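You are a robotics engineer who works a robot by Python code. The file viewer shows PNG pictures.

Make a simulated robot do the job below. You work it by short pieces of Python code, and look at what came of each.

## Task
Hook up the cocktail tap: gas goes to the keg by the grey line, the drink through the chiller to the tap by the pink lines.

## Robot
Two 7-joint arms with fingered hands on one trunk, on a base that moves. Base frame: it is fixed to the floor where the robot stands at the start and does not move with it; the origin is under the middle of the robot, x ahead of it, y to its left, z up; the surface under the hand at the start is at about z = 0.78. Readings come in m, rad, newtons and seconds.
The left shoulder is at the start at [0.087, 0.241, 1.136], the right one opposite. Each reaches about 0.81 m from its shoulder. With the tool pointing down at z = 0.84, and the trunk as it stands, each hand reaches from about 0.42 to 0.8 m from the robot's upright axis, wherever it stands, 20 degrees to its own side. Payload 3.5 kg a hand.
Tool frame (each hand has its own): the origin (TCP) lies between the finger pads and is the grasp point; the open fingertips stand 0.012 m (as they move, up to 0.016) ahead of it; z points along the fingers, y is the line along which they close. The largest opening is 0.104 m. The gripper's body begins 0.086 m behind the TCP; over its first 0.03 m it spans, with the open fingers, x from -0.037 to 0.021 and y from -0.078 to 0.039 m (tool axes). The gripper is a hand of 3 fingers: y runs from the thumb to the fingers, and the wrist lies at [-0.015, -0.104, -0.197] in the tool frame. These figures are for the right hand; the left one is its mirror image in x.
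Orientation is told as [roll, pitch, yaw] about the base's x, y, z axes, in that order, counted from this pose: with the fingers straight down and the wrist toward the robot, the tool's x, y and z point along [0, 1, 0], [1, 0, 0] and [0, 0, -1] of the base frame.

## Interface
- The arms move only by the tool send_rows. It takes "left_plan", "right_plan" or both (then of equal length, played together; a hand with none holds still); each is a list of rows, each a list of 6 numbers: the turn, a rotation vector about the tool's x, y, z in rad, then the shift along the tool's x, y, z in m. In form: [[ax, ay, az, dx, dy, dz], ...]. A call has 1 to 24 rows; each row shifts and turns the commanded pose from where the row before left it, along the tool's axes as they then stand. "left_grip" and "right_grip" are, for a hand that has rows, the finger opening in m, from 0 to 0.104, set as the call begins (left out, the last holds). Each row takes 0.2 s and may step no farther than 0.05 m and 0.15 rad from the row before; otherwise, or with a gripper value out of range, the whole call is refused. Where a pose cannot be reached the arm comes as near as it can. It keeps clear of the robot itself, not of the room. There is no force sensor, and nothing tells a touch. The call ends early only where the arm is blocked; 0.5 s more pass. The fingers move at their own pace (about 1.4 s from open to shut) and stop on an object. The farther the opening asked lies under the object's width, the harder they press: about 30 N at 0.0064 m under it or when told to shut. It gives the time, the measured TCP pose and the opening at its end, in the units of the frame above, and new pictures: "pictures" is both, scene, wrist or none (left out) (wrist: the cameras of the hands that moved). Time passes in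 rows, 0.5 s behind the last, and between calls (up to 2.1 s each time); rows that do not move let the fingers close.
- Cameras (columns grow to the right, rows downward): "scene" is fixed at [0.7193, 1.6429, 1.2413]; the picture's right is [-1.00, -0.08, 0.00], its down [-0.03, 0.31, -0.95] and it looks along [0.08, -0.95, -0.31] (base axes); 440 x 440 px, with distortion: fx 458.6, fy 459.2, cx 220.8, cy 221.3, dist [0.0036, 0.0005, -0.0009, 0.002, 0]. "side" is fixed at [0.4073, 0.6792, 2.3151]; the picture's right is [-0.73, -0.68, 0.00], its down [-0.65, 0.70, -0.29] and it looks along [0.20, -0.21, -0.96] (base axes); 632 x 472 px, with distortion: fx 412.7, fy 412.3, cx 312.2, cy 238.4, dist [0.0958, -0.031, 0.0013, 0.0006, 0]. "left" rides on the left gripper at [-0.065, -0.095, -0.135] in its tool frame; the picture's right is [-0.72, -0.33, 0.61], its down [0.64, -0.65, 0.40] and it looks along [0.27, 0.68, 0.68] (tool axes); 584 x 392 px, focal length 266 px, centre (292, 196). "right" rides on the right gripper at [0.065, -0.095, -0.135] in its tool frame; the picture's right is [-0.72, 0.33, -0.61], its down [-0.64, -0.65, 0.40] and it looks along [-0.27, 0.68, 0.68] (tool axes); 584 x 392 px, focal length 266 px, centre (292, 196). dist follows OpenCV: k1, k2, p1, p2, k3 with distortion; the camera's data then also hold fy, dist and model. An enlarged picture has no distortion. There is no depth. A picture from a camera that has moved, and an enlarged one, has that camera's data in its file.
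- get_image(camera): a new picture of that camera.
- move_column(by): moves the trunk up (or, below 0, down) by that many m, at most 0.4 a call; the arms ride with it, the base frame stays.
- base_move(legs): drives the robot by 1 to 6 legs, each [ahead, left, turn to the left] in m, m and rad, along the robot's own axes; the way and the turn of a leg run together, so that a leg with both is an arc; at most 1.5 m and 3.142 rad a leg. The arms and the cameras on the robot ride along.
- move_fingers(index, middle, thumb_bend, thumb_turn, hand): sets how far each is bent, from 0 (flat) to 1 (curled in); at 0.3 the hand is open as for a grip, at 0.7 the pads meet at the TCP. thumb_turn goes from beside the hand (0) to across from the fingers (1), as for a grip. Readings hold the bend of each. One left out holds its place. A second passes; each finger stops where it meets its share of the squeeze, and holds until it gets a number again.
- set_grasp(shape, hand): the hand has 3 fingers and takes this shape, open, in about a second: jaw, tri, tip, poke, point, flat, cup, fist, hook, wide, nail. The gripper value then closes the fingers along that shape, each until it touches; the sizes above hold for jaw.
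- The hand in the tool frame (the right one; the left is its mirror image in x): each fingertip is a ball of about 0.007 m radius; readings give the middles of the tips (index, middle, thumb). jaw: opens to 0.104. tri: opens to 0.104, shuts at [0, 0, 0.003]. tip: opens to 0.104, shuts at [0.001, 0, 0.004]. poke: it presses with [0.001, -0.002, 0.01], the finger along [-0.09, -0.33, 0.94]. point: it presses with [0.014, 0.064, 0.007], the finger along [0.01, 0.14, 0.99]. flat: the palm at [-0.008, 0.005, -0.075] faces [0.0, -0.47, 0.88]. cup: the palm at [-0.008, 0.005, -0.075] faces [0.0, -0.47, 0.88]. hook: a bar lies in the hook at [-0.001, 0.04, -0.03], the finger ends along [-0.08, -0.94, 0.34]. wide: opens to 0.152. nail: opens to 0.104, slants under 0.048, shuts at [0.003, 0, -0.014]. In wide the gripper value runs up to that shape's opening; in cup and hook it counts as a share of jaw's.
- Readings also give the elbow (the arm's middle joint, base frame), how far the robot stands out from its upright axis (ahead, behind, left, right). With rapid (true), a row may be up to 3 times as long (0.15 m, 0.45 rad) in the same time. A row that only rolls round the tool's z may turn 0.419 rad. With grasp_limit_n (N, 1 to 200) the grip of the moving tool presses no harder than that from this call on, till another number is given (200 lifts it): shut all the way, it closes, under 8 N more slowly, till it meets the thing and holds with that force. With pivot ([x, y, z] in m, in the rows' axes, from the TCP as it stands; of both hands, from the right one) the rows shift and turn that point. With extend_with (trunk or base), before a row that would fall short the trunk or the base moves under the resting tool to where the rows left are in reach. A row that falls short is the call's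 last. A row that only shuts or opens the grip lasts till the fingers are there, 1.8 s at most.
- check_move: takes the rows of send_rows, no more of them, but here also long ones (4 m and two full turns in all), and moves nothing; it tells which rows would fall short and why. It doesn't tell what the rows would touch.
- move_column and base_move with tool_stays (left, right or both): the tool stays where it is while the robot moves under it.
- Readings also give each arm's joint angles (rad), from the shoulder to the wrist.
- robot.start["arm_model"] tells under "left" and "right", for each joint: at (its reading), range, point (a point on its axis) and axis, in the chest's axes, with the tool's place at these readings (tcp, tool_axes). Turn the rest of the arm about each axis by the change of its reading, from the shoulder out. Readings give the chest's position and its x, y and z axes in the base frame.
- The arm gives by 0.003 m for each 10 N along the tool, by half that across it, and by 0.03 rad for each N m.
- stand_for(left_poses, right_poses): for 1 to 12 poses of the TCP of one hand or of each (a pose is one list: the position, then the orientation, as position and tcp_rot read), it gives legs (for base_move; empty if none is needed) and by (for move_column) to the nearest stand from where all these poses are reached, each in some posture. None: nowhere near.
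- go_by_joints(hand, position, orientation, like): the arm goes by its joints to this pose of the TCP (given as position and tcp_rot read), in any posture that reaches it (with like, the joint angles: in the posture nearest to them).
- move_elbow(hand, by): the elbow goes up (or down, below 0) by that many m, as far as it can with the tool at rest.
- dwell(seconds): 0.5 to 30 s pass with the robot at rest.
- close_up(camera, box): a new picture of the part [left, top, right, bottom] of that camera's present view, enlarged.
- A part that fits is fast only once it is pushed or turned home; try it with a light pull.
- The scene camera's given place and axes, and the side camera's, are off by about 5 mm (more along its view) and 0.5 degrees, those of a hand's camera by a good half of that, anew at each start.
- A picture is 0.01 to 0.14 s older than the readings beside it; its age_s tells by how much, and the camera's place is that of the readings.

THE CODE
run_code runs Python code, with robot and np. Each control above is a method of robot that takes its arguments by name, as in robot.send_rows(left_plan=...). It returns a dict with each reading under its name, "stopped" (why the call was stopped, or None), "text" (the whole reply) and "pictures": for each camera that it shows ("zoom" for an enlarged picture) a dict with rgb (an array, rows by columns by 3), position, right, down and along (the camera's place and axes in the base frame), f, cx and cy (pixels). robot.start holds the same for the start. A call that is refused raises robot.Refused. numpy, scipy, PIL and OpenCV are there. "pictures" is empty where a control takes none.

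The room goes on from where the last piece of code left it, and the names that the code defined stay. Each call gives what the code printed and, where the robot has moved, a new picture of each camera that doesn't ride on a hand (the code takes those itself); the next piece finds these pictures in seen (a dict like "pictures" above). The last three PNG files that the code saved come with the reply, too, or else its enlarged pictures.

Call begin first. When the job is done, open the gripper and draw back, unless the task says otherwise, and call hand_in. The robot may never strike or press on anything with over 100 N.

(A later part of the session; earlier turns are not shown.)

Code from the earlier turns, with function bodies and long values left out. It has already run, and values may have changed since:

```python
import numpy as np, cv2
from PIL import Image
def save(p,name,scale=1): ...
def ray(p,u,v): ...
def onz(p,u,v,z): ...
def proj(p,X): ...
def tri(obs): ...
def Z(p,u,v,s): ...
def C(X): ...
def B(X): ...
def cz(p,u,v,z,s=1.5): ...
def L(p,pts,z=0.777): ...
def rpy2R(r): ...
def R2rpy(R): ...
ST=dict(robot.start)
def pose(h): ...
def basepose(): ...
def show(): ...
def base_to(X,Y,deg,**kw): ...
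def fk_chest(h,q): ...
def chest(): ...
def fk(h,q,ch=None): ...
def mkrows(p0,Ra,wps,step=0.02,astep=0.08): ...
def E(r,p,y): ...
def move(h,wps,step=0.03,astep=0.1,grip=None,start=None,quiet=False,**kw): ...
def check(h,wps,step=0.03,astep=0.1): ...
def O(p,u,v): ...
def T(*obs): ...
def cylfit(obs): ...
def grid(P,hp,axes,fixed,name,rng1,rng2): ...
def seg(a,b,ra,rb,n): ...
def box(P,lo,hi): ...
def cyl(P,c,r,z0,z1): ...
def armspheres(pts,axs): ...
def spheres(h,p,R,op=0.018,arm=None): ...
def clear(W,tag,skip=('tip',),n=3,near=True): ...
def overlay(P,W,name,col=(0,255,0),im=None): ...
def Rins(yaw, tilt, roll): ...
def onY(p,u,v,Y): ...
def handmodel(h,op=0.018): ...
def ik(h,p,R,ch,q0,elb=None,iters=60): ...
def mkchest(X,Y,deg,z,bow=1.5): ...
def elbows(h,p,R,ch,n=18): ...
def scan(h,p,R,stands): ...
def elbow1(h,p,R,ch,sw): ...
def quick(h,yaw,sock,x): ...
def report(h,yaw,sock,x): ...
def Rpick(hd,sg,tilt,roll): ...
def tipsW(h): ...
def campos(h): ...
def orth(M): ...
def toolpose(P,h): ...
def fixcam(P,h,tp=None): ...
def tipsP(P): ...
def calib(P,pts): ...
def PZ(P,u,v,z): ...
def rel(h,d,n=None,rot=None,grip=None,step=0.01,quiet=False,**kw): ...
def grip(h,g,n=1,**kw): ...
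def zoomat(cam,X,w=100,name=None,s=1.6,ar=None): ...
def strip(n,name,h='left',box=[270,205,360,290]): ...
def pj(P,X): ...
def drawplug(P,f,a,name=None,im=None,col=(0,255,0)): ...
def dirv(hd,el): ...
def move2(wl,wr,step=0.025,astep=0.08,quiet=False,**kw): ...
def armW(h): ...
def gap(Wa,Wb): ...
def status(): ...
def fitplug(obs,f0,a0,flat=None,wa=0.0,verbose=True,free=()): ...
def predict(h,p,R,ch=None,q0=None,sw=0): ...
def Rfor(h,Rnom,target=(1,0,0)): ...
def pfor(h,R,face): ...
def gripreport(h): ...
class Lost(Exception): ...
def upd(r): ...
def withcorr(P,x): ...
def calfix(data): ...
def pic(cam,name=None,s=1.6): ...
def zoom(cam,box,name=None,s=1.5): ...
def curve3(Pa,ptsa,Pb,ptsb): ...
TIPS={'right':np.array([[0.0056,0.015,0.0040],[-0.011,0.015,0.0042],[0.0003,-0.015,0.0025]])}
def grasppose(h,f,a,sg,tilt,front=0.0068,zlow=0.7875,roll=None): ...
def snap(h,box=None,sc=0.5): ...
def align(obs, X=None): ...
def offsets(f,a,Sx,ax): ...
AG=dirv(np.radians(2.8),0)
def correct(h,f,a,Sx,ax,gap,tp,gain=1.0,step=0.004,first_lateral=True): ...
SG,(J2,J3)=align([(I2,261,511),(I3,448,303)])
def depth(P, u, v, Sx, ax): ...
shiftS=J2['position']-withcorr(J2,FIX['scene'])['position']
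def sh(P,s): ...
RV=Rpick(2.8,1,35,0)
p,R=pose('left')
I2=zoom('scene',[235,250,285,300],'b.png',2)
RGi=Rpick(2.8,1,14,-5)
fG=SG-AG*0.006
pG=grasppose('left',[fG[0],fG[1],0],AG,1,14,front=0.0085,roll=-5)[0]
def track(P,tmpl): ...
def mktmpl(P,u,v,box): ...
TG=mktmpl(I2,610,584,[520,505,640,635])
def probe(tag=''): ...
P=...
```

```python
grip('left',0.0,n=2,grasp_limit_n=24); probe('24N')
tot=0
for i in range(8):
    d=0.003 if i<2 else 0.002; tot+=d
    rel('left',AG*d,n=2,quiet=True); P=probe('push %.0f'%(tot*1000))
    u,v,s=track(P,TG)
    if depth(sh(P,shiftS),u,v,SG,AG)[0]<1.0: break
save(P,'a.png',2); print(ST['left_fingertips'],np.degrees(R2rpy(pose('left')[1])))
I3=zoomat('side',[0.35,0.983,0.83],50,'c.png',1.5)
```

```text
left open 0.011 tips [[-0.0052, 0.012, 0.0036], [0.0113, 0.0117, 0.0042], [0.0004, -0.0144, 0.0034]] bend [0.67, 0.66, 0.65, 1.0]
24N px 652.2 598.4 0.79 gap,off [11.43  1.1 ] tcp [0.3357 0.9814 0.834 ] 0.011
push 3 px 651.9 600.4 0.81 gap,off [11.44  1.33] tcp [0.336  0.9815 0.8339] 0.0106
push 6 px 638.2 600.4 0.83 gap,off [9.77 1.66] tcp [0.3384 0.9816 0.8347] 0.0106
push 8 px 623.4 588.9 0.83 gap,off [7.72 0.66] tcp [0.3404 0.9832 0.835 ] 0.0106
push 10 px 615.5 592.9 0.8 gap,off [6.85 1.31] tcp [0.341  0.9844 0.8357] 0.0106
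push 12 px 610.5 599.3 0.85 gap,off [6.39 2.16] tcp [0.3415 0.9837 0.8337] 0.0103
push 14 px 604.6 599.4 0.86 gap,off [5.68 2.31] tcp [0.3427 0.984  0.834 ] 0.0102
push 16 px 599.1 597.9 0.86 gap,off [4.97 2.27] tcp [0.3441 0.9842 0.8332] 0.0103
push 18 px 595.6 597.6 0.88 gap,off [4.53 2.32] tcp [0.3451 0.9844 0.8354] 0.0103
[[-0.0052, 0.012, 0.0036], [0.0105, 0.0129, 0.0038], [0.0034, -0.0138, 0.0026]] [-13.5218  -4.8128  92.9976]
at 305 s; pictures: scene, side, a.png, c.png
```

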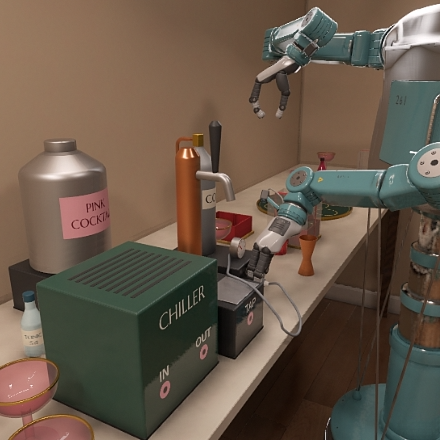

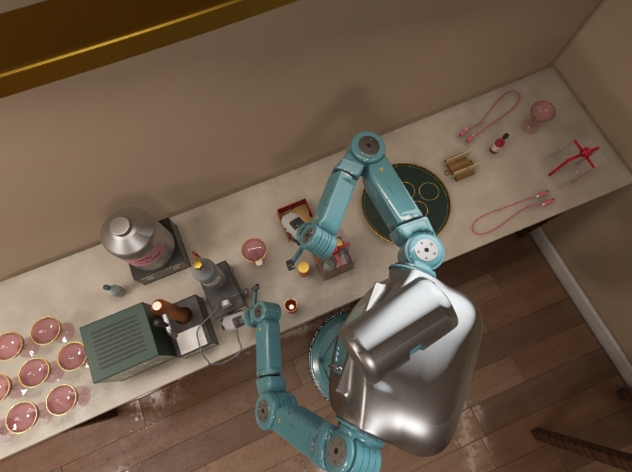

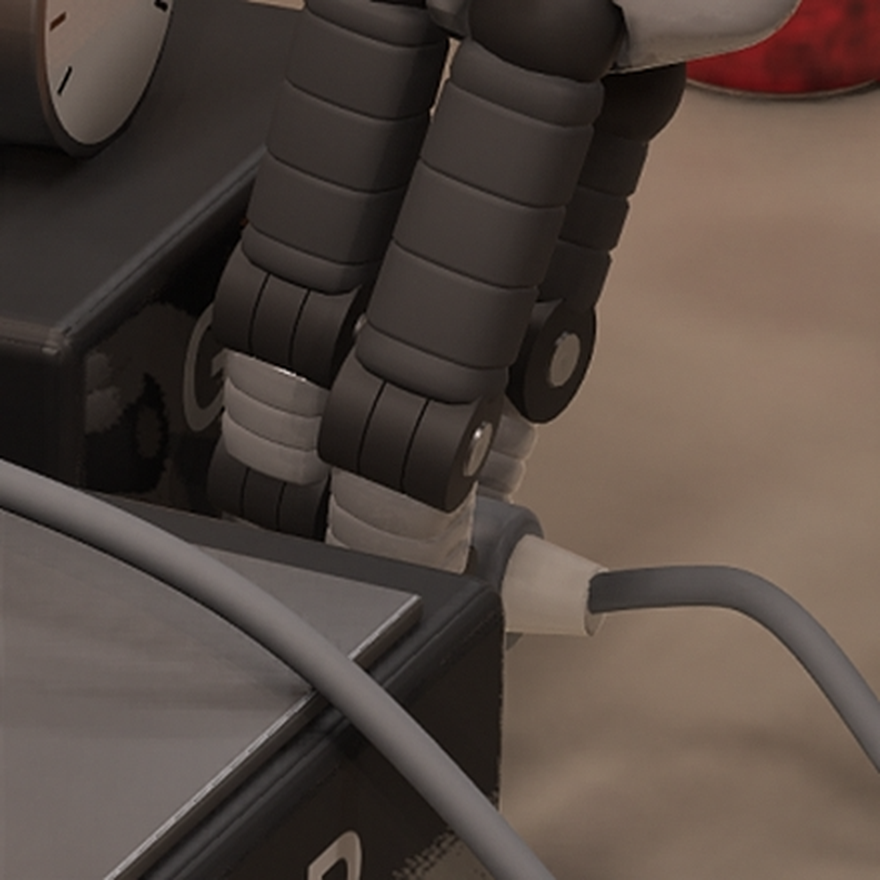

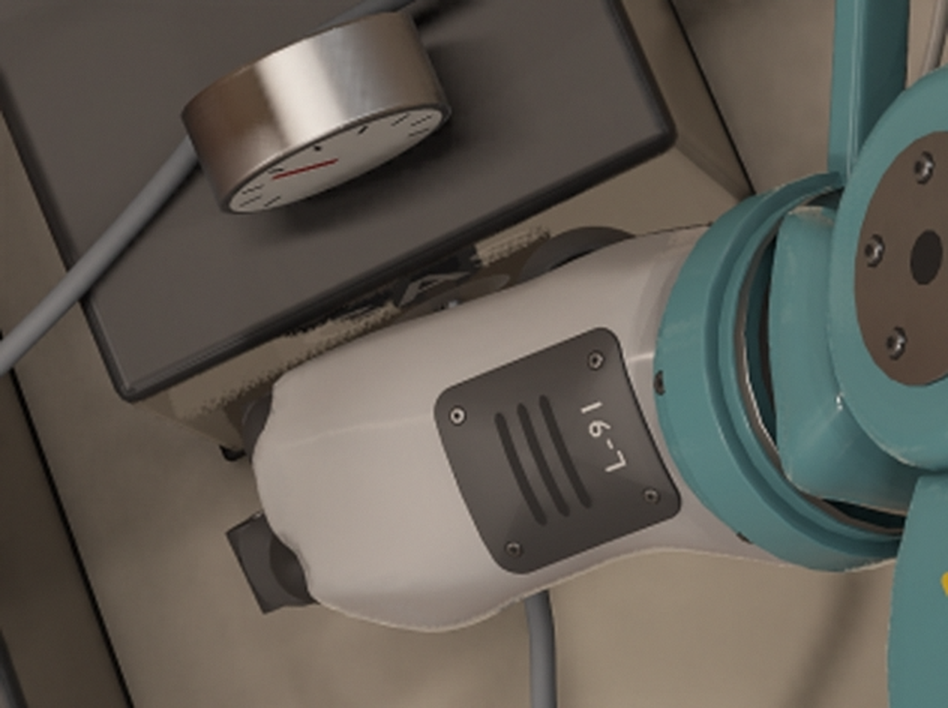

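```python
for d in([0,-0.0015,0],[0,-0.0015,0],[0,0,0.0015],[0,-0.0015,0]):
    rel('left',d,n=2,quiet=True); P=probe(str(d)); print('   ',ST['left_fingertips'])
save(P,'a.png',2)
I1=zoom('left',[250,190,350,290],'b.png',1.5)
```

```text
[0, -0.0015, 0] px 594.7 598.2 0.89 gap,off [4.44 2.4 ] tcp [0.3452 0.9832 0.8338] 0.0097
    [[-0.0069, 0.0126, 0.004], [0.0105, 0.0129, 0.0038], [0.0033, -0.0129, 0.0036]]
[0, -0.0015, 0] px 593.4 594.5 0.89 gap,off [4.2  2.01] tcp [0.3455 0.9832 0.8342] 0.0097
    [[-0.0069, 0.0126, 0.004], [0.0109, 0.0145, 0.005], [0.004, -0.0128, 0.0029]]
[0, 0, 0.0015] px 598.2 581.1 0.88 gap,off [4.49 0.35] tcp [0.3483 0.9816 0.835 ] 0.0103
    [[-0.0039, 0.013, 0.0035], [0.0119, 0.0137, 0.0044], [0.0035, -0.0126, 0.0027]]
[0, -0.0015, 0] px 599.0 578.1 0.88 gap,off [4.51 0.01] tcp [0.3483 0.9814 0.8351] 0.0102
    [[-0.0039, 0.013, 0.0035], [0.0108, 0.0126, 0.0054], [0.0035, -0.0126, 0.0027]]
at 307 s; pictures: scene, side, a.png, b.png
```

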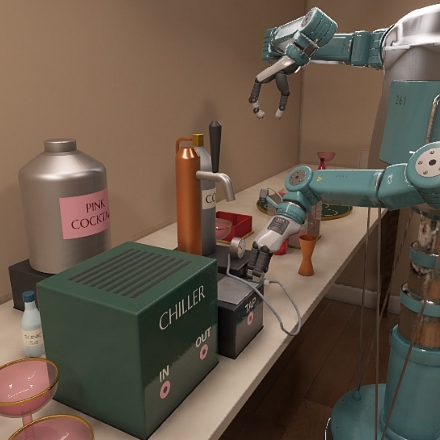

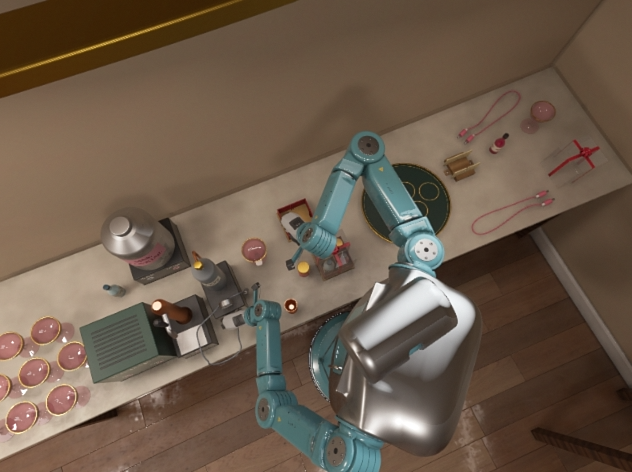

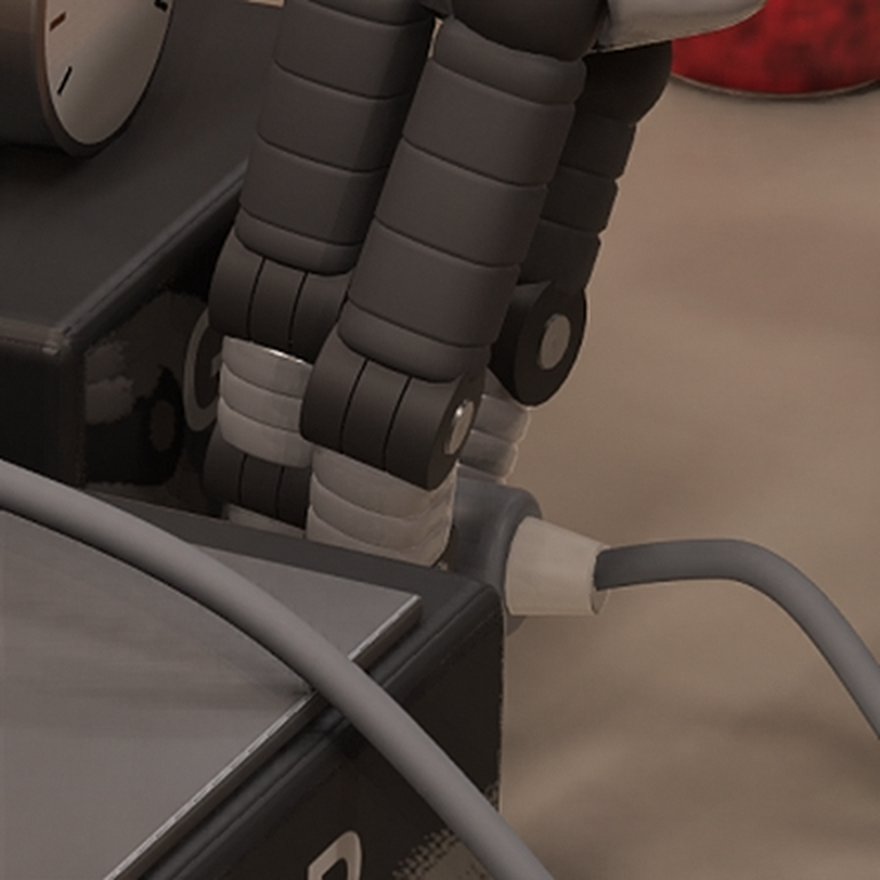

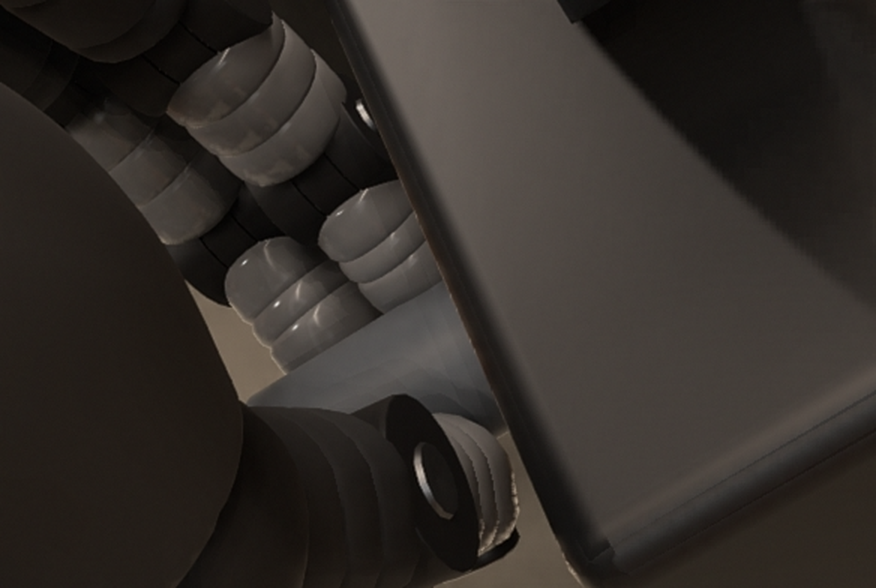

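```python
rel('left',-AG*0.004,n=2,quiet=True); probe('eased')
grip('left',0.028); probe('open')
pG2=pG+AG*0.0015
move('left',[(pG2,RGi)],step=0.002); probe('placed')
I3=zoomat('side',[0.35,0.983,0.83],50,'c.png',1.5)
grip('left',0.0,grasp_limit_n=16); probe('closed')
for i in range(4):
    rel('left',-AG*0.0015,n=2,quiet=True); P=probe('pull %.1f'%(1.5*i+1.5))
    u,v,s=track(P,TG)
    if depth(sh(P,shiftS),u,v,SG,AG)[0]>7: break
save(P,'a.png',2); print(ST['left_fingertips'])
```

```text
eased px 600.0 574.6 0.89 gap,off [4.56 0.44] tcp [0.3474 0.9815 0.8352] 0.0095
left open 0.0294 tips [[-0.0057, 0.022, 0.0043], [0.0111, 0.0209, 0.0034], [-0.0005, -0.0217, 0.003]] bend [0.58, 0.59, 0.58, 1.0]
open px 599.4 577.5 0.91 gap,off [4.55 0.1 ] tcp [0.3481 0.978  0.838 ] 0.0294
left at [0.3431 0.9842 0.8338] err mm [-1.3 -1.4  0.4] rot err 0.16 open 0.0275 q [ 0.73  0.13 -1.29  1.3  -0.09 -1.52  2.08]
placed px 599.2 577.3 0.9 gap,off [4.52 0.11] tcp [0.3431 0.9842 0.8338] 0.0275
left open 0.0119 tips [[-0.0059, 0.0121, 0.0047], [0.0113, 0.0121, 0.0043], [-0.0003, -0.0147, 0.003]] bend [0.66, 0.66, 0.64, 1.0]
closed px 598.4 582.3 0.83 gap,off [4.53 0.48] tcp [0.3433 0.9843 0.8337] 0.0119
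pull 1.5 px 598.1 582.2 0.85 gap,off [4.5  0.47] tcp [0.3428 0.9839 0.8336] 0.011
pull 3.0 px 600.0 578.9 0.84 gap,off [4.66 0.04] tcp [0.3426 0.9826 0.8328] 0.011
pull 4.5 px 599.9 579.5 0.84 gap,off [4.66 0.13] tcp [0.3422 0.9826 0.8327] 0.011
pull 6.0 px 604.1 574.3 0.83 gap,off [5.05 0.57] tcp [0.3412 0.9822 0.8345] 0.0109
[[-0.0075, 0.013, 0.0049], [0.0102, 0.0125, 0.0039], [-0.0019, -0.0144, 0.0027]]
at 314 s; pictures: scene, side, c.png, a.png
```

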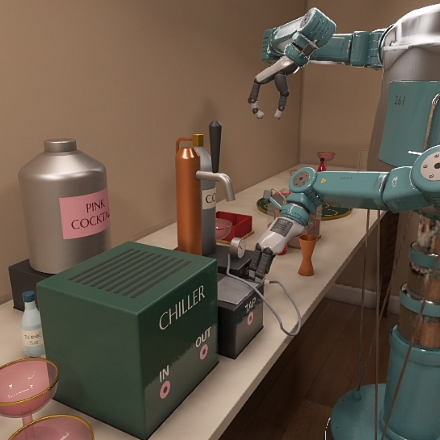

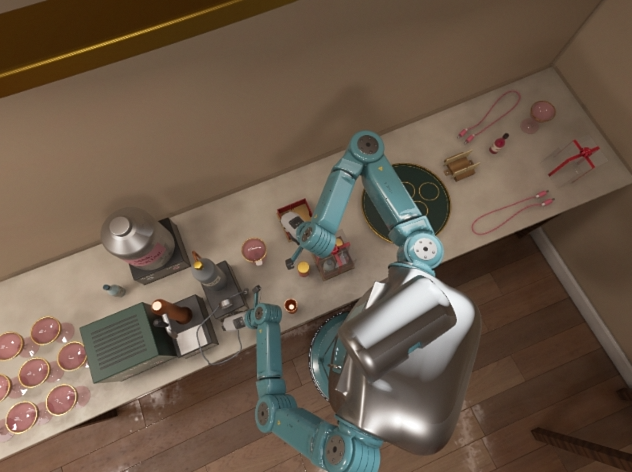

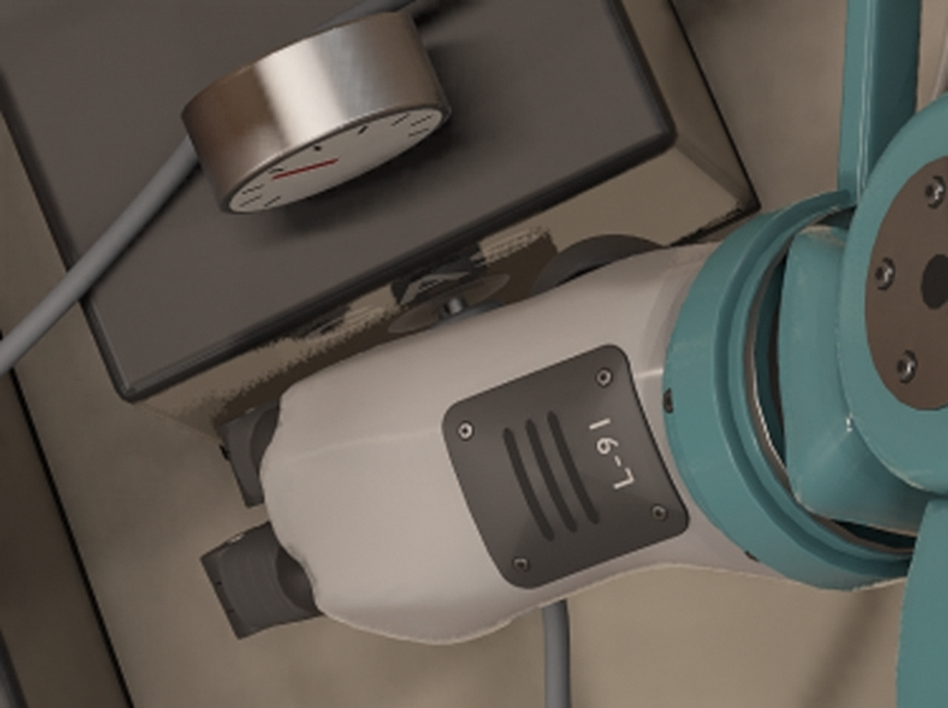

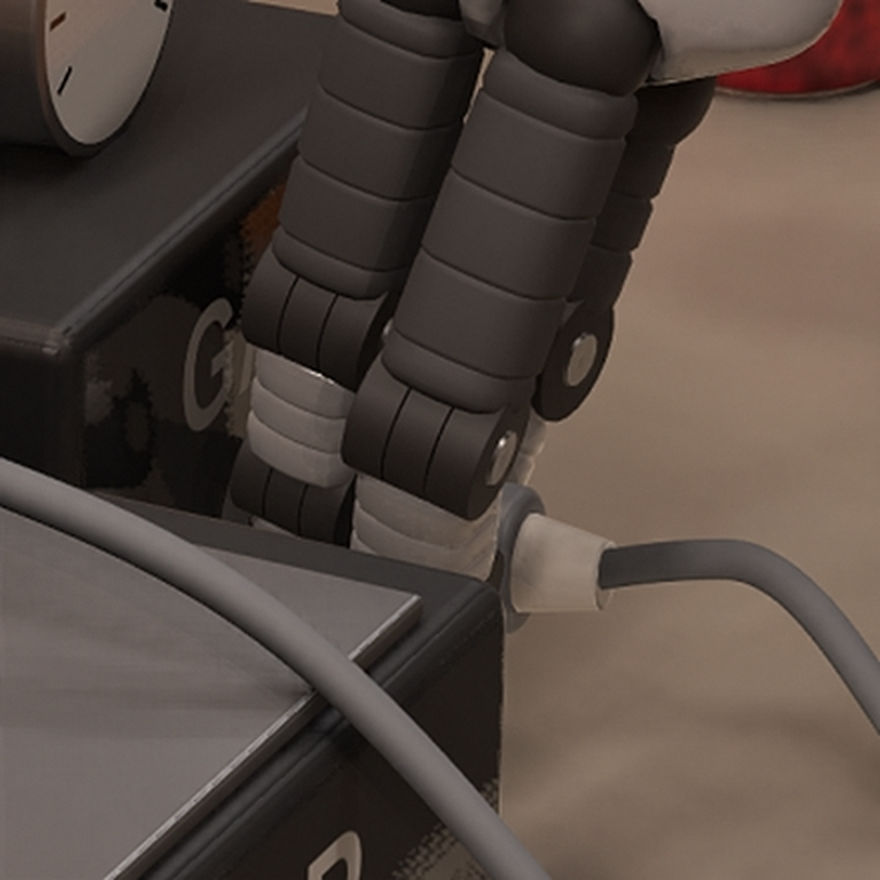

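```python
rel('left',AG*0.005,n=2,quiet=True); probe('eased')
grip('left',0.028)
move('left',[(pG2-AG*0.001,RGi)],step=0.002); probe('placed')
grip('left',0.0,grasp_limit_n=200); probe('closed')
tot=0
for i in range(6):
    tot+=0.002
    rel('left',AG*0.002+np.array([0,-0.0006,0.0003]),n=2,quiet=True); P=probe('push %.0f'%(tot*1000)); print('   ',ST['left_fingertips'])
    u,v,s=track(P,TG)
    if depth(sh(P,shiftS),u,v,SG,AG)[0]<1.0: break
save(P,'a.png',2)
I3=zoomat('side',[0.35,0.983,0.83],50,'c.png',1.5)
```

```text
eased px 603.4 578.0 0.82 gap,off [5.04 0.14] tcp [0.341  0.9844 0.834 ] 0.0107
left open 0.0272 tips [[-0.0062, 0.0204, 0.0041], [0.0112, 0.0208, 0.0043], [0.0, -0.0224, 0.0036]] bend [0.59, 0.59, 0.6, 1.0]
left at [0.3413 0.9815 0.8343] err mm [-0.5  1.2 -0.1] rot err 0.23 open 0.0273 q [ 0.72  0.14 -1.28  1.31 -0.09 -1.53  2.08]
placed px 602.1 580.2 0.89 gap,off [4.93 0.15] tcp [0.3413 0.9815 0.8343] 0.0273
left open 0.0126 tips [[-0.007, 0.0131, 0.0033], [0.0112, 0.0134, 0.0039], [-0.0009, -0.0129, 0.0027]] bend [0.66, 0.65, 0.65, 1.0]
closed px 603.0 580.1 0.77 gap,off [5.05 0.12] tcp [0.3395 0.983  0.8329] 0.0126
push 2 px 607.2 579.1 0.75 gap,off [5.53 0.1 ] tcp [0.3412 0.9837 0.8341] 0.0092
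    [[-0.0089, 0.0125, 0.0038], [0.0123, 0.0122, 0.0049], [0.0001, -0.0131, 0.0025]]
push 4 px 613.4 583.2 0.75 gap,off [6.38 0.24] tcp [0.3431 0.9799 0.8334] 0.01
    [[-0.0019, 0.0111, 0.0038], [0.0121, 0.0108, 0.004], [-0.0006, -0.0119, 0.0019]]
push 6 px 613.6 582.9 0.76 gap,off [6.39 0.2 ] tcp [0.3434 0.9798 0.8334] 0.01
    [[-0.0019, 0.0111, 0.0038], [0.0121, 0.0108, 0.004], [-0.0006, -0.0119, 0.0019]]
push 8 px 612.8 580.8 0.79 gap,off [6.25 0.03] tcp [0.3447 0.98   0.8339] 0.01
    [[-0.0011, 0.0122, 0.0033], [0.0121, 0.0108, 0.004], [0.0011, -0.0116, 0.0024]]
push 10 px 600.9 588.4 0.82 gap,off [4.97 1.12] tcp [0.3452 0.9804 0.8337] 0.0099
    [[-0.0027, 0.0111, 0.0035], [0.0117, 0.012, 0.0046], [0.0023, -0.0115, 0.0013]]
push 12 px 596.8 590.2 0.84 gap,off [4.52 1.43] tcp [0.3448 0.9813 0.8336] 0.0099
    [[-0.0027, 0.0111, 0.0035], [0.0117, 0.012, 0.0046], [0.0023, -0.0115, 0.0013]]
at 322 s; pictures: scene, side, a.png, c.png
```

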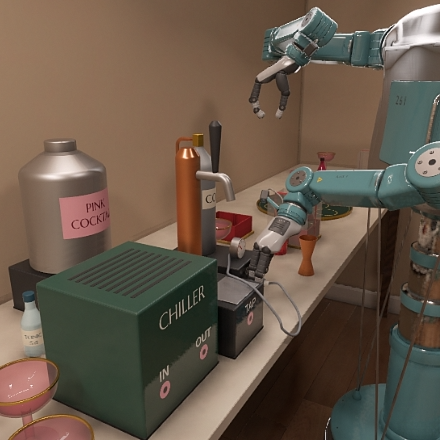

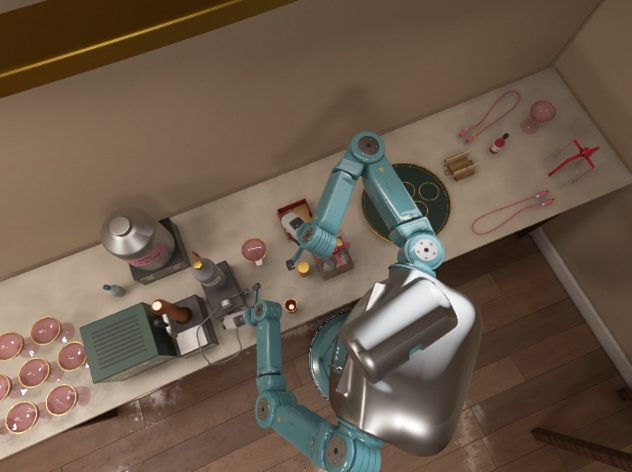

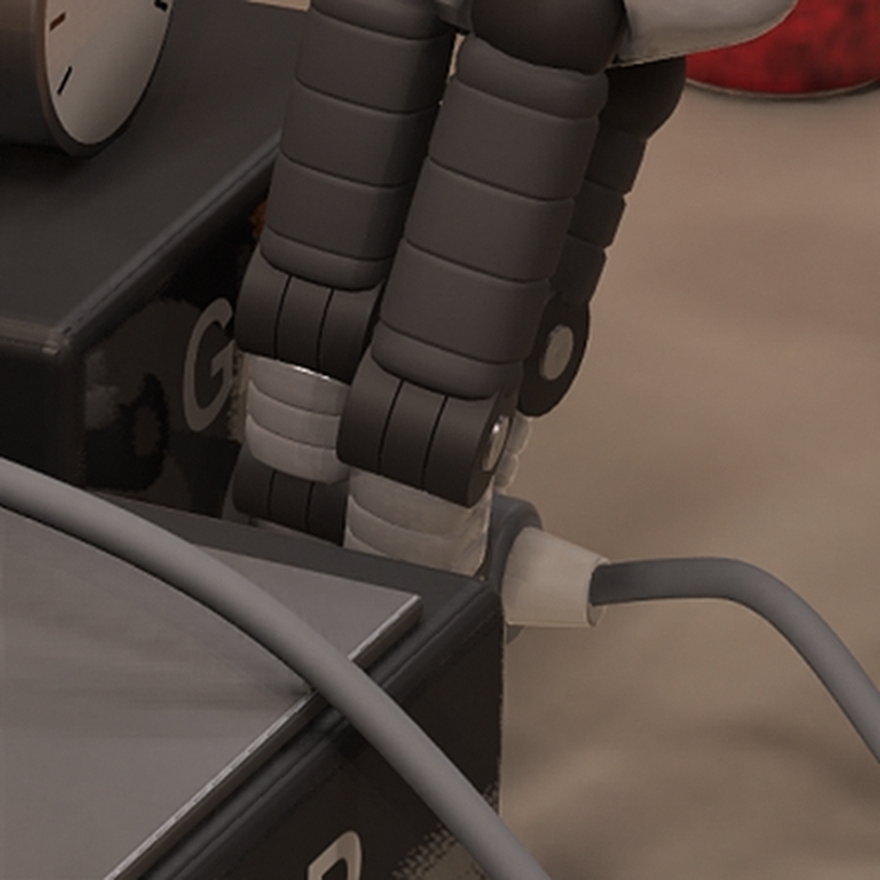

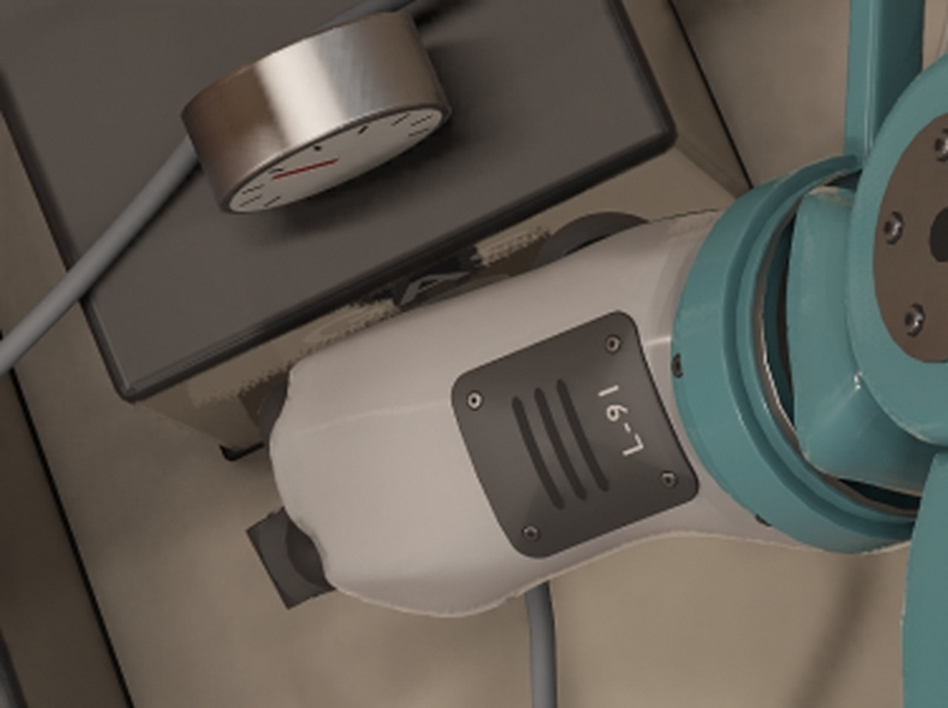

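```python
rel('left',-AG*0.006+[0,0.002,-0.001],n=3,quiet=True); probe('eased')
grip('left',0.028,grasp_limit_n=12); probe('open')
p,R=pose('left')
move('left',[(p+[-0.004,0,0.03],R),([0.30,0.983,0.89],RGi)],step=0.01)
upd(robot.set_grasp(shape='tip',hand='left'))
grip('left',0.024); upd(robot.dwell(seconds=0.5)); print(ST['left_fingertips'])
I1=zoomat('left',[0.335,0.983,0.85],200,'a.png',2)
P=probe('free'); save(P,'b.png',2)
I3=zoomat('side',[0.35,0.983,0.83],50,'c.png',1.5)
```

```text
eased px 596.8 586.6 0.81 gap,off [4.44 1.02] tcp [0.3449 0.9818 0.8325] 0.0099
left open 0.0293 tips [[-0.0062, 0.0217, 0.0039], [0.0109, 0.0211, 0.0031], [0.0013, -0.0219, 0.0026]] bend [0.59, 0.59, 0.58, 1.0]
open px 599.0 587.7 0.91 gap,off [4.73 1.09] tcp [0.3465 0.9809 0.8333] 0.0293
left at [0.2997 0.9827 0.8921] err mm [ 0.3  0.3 -2.1] rot err 0.21 open 0.03 q [ 0.73  0.3  -1.27  1.69 -0.04 -1.75  2.05]
left open 0.0255 tips [[-0.0001, 0.0177, 0.0029], [0.0091, -0.0043, -0.0471], [0.0, -0.0213, 0.0036]] bend [0.61, 0.93, 0.6, 1.0]
[[0.0006, 0.0186, 0.0036], [0.0091, -0.0043, -0.0471], [0.0, -0.0204, 0.0032]]
free px 599.1 587.4 0.97 gap,off [4.74 1.06] tcp [0.2997 0.9829 0.8918] 0.0247
at 330 s; pictures: scene, side, a.png, b.png, c.png
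```

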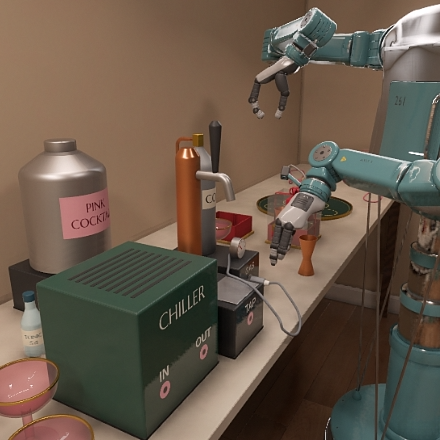

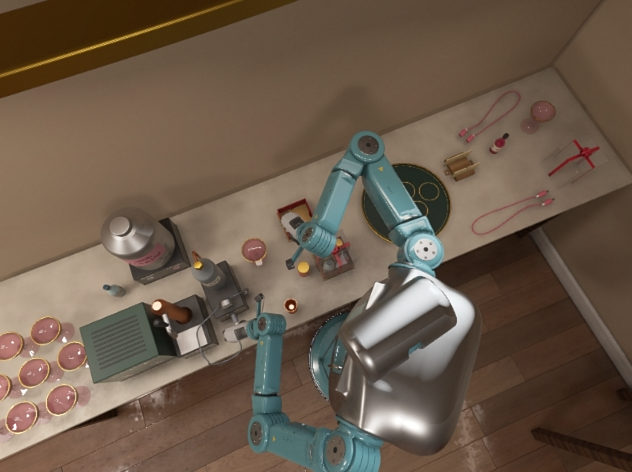

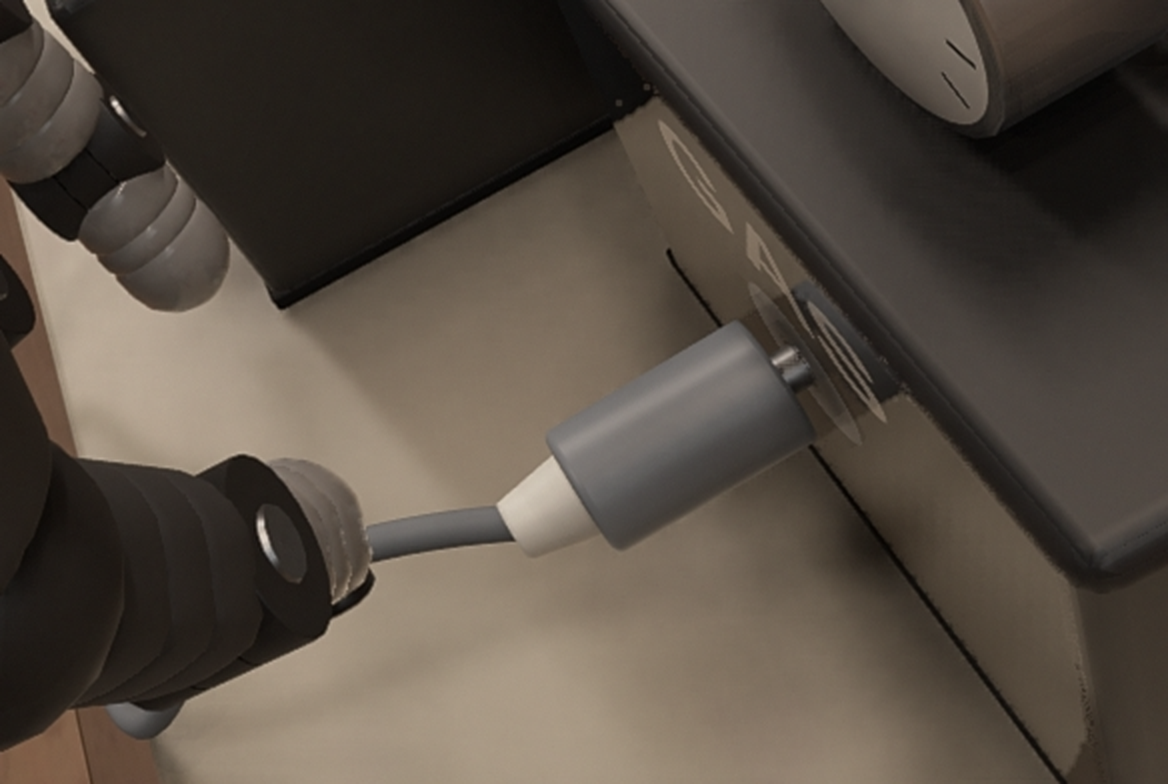

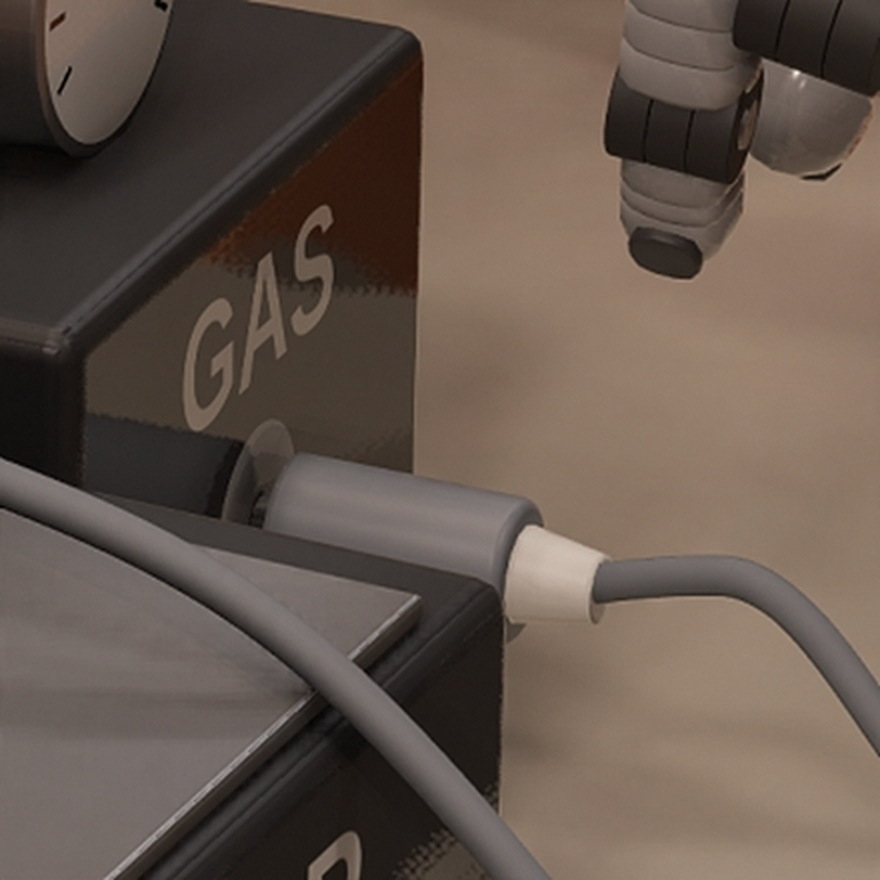

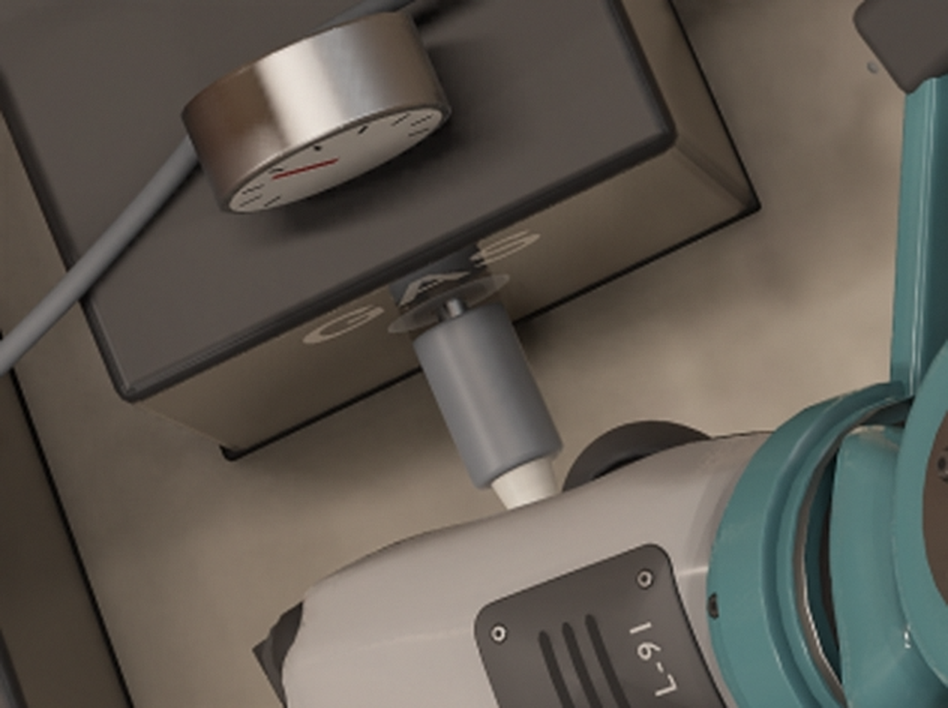

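```python
RT=Rpick(2.8,1,14,0); pT=np.array([0.3185,0.9828,0.833])
move('left',[(pT+[-0.002,0,0.03],RT),(pT,RT)],step=0.008); upd(robot.dwell(seconds=0.5)); print(tipsW('left'))
I0=zoom('left',[270,190,370,290],None,1)
grip('left',0.0,grasp_limit_n=14); print(pose('left')[0])
ims=[np.hstack([zoom('left',[270,190,370,290])['rgb'],zoom('scene',[235,250,285,300])['rgb'][24:416]])]
for i in range(4):
    rel('left',AG*0.003,n=2,quiet=True); print('push',3*i+3,pose('left')[0],ST['left_opening'],ST['left_fingertips'])
    ims.append(np.hstack([zoom('left',[270,190,370,290])['rgb'],zoom('scene',[235,250,285,300])['rgb'][24:416]]))
Image.fromarray(np.vstack([ims[0],ims[2],ims[4]])).save('a.png')
I3=zoomat('side',[0.35,0.983,0.83],50,'c.png',1.5)
```

```text
left at [0.3204 0.983  0.8329] err mm [-1.9 -0.2  0.1] rot err 0.39 open 0.0247 q [ 0.69  0.23 -1.25  1.43 -0.02 -1.53  2.05]
[[0.3195 1.0016 0.8294 0.007 ]
 [0.3001 0.9776 0.8764 0.007 ]
 [0.3217 0.9627 0.8297 0.007 ]]
left open 0.0052 tips [[-0.0005, 0.0088, 0.0038], [0.0092, -0.0035, -0.0501], [0.0002, -0.0106, 0.0024]] bend [0.68, 0.94, 0.68, 1.0]
[0.3189 0.9824 0.832 ]
push 3 [0.3193 0.9831 0.8312] 0.0038 [[-0.0033, 0.0088, 0.003], [0.0084, -0.0032, -0.0578], [0.0003, -0.0095, 0.0036]]
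push 6 [0.3185 0.9837 0.8305] 0.0039 [[-0.0033, 0.0088, 0.003], [0.0093, -0.0027, -0.0577], [0.0013, -0.0098, 0.0032]]
push 9 [0.3209 0.9834 0.831 ] 0.0039 [[-0.0019, 0.0093, 0.0037], [0.0093, -0.0027, -0.0577], [0.002, -0.0099, 0.0033]]
push 12 [0.3222 0.9843 0.8303] 0.0039 [[-0.0019, 0.0093, 0.0037], [0.0093, -0.0027, -0.0577], [0.0019, -0.009, 0.0021]]
at 337 s; pictures: scene, side, a.png, c.png
```

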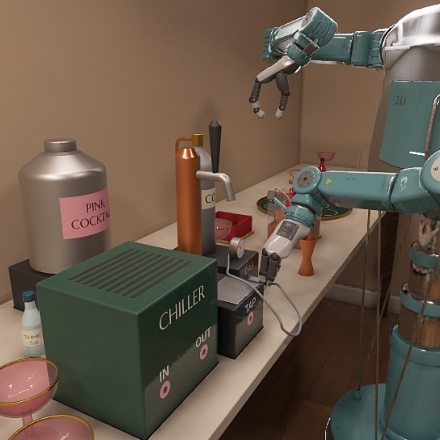

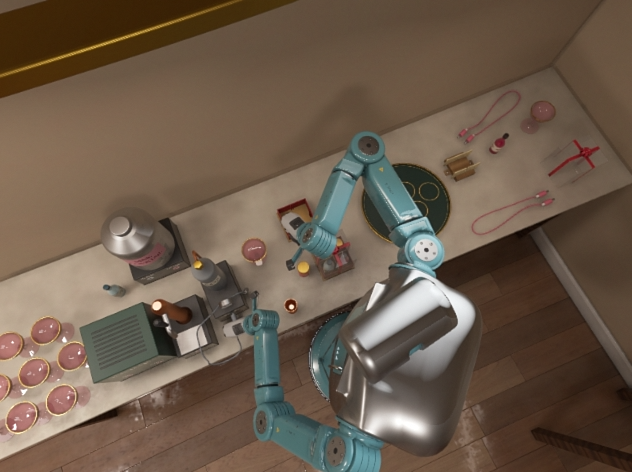

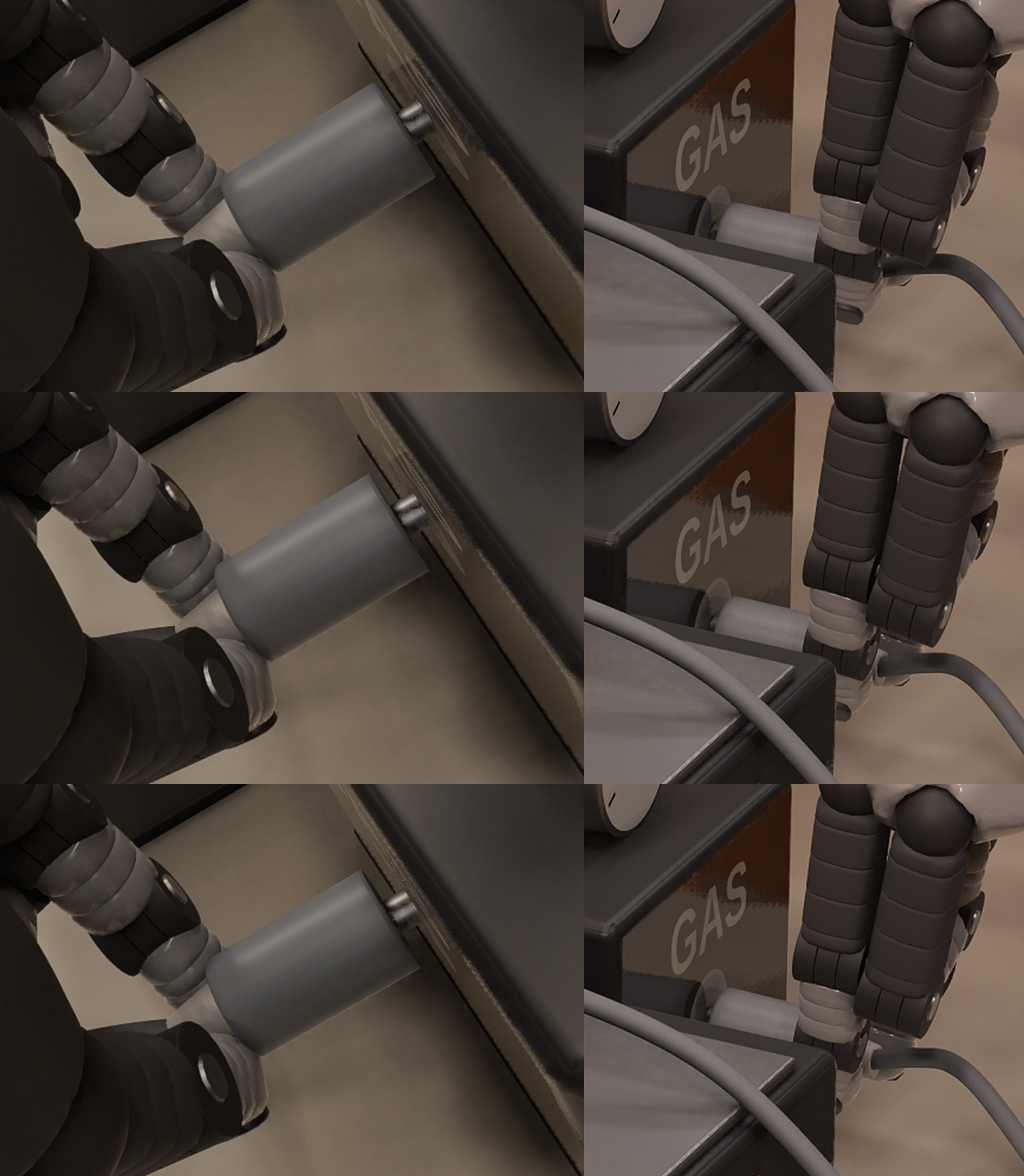

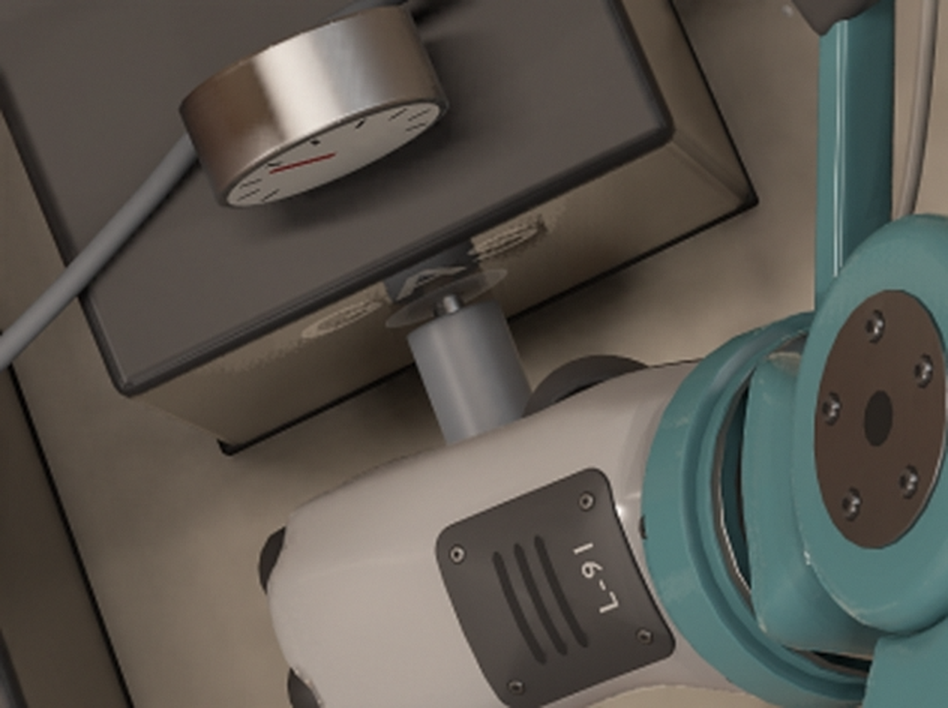

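```python
rel('left',-AG*0.003+[0,-0.001,0.0015],n=2,quiet=True)
p,R=pose('left'); print(p)
ims=[]
for rad in(0.002,0.0035):
    pts=[p+rad*np.array([0,np.cos(t),np.sin(t)]) for t in np.linspace(0,4*np.pi,17)]+[p]
    move('left',[(x,R) for x in pts],start=(p,R),step=0.004,quiet=True)
    print(rad,pose('left')[0],ST['left_opening'],ST['left_fingertips'])
    ims.append(np.hstack([zoom('left',[270,190,370,290])['rgb'],zoom('scene',[235,250,285,300])['rgb'][24:416]]))
Image.fromarray(np.vstack(ims)).save('a.png')
I3=zoomat('side',[0.35,0.983,0.83],50,'c.png',1.5)
```

```text
[0.3206 0.9834 0.8315]
0.002 [0.3231 0.9828 0.8311] 0.0033 [[-0.0015, 0.0101, 0.0056], [0.0093, -0.0027, -0.0577], [0.0019, -0.009, 0.0021]]
0.0035 [0.324  0.9824 0.8323] 0.003 [[-0.0015, 0.0101, 0.0056], [0.0093, -0.0027, -0.0577], [0.0008, -0.0084, 0.002]]
at 345 s; pictures: scene, side, a.png, c.png
```

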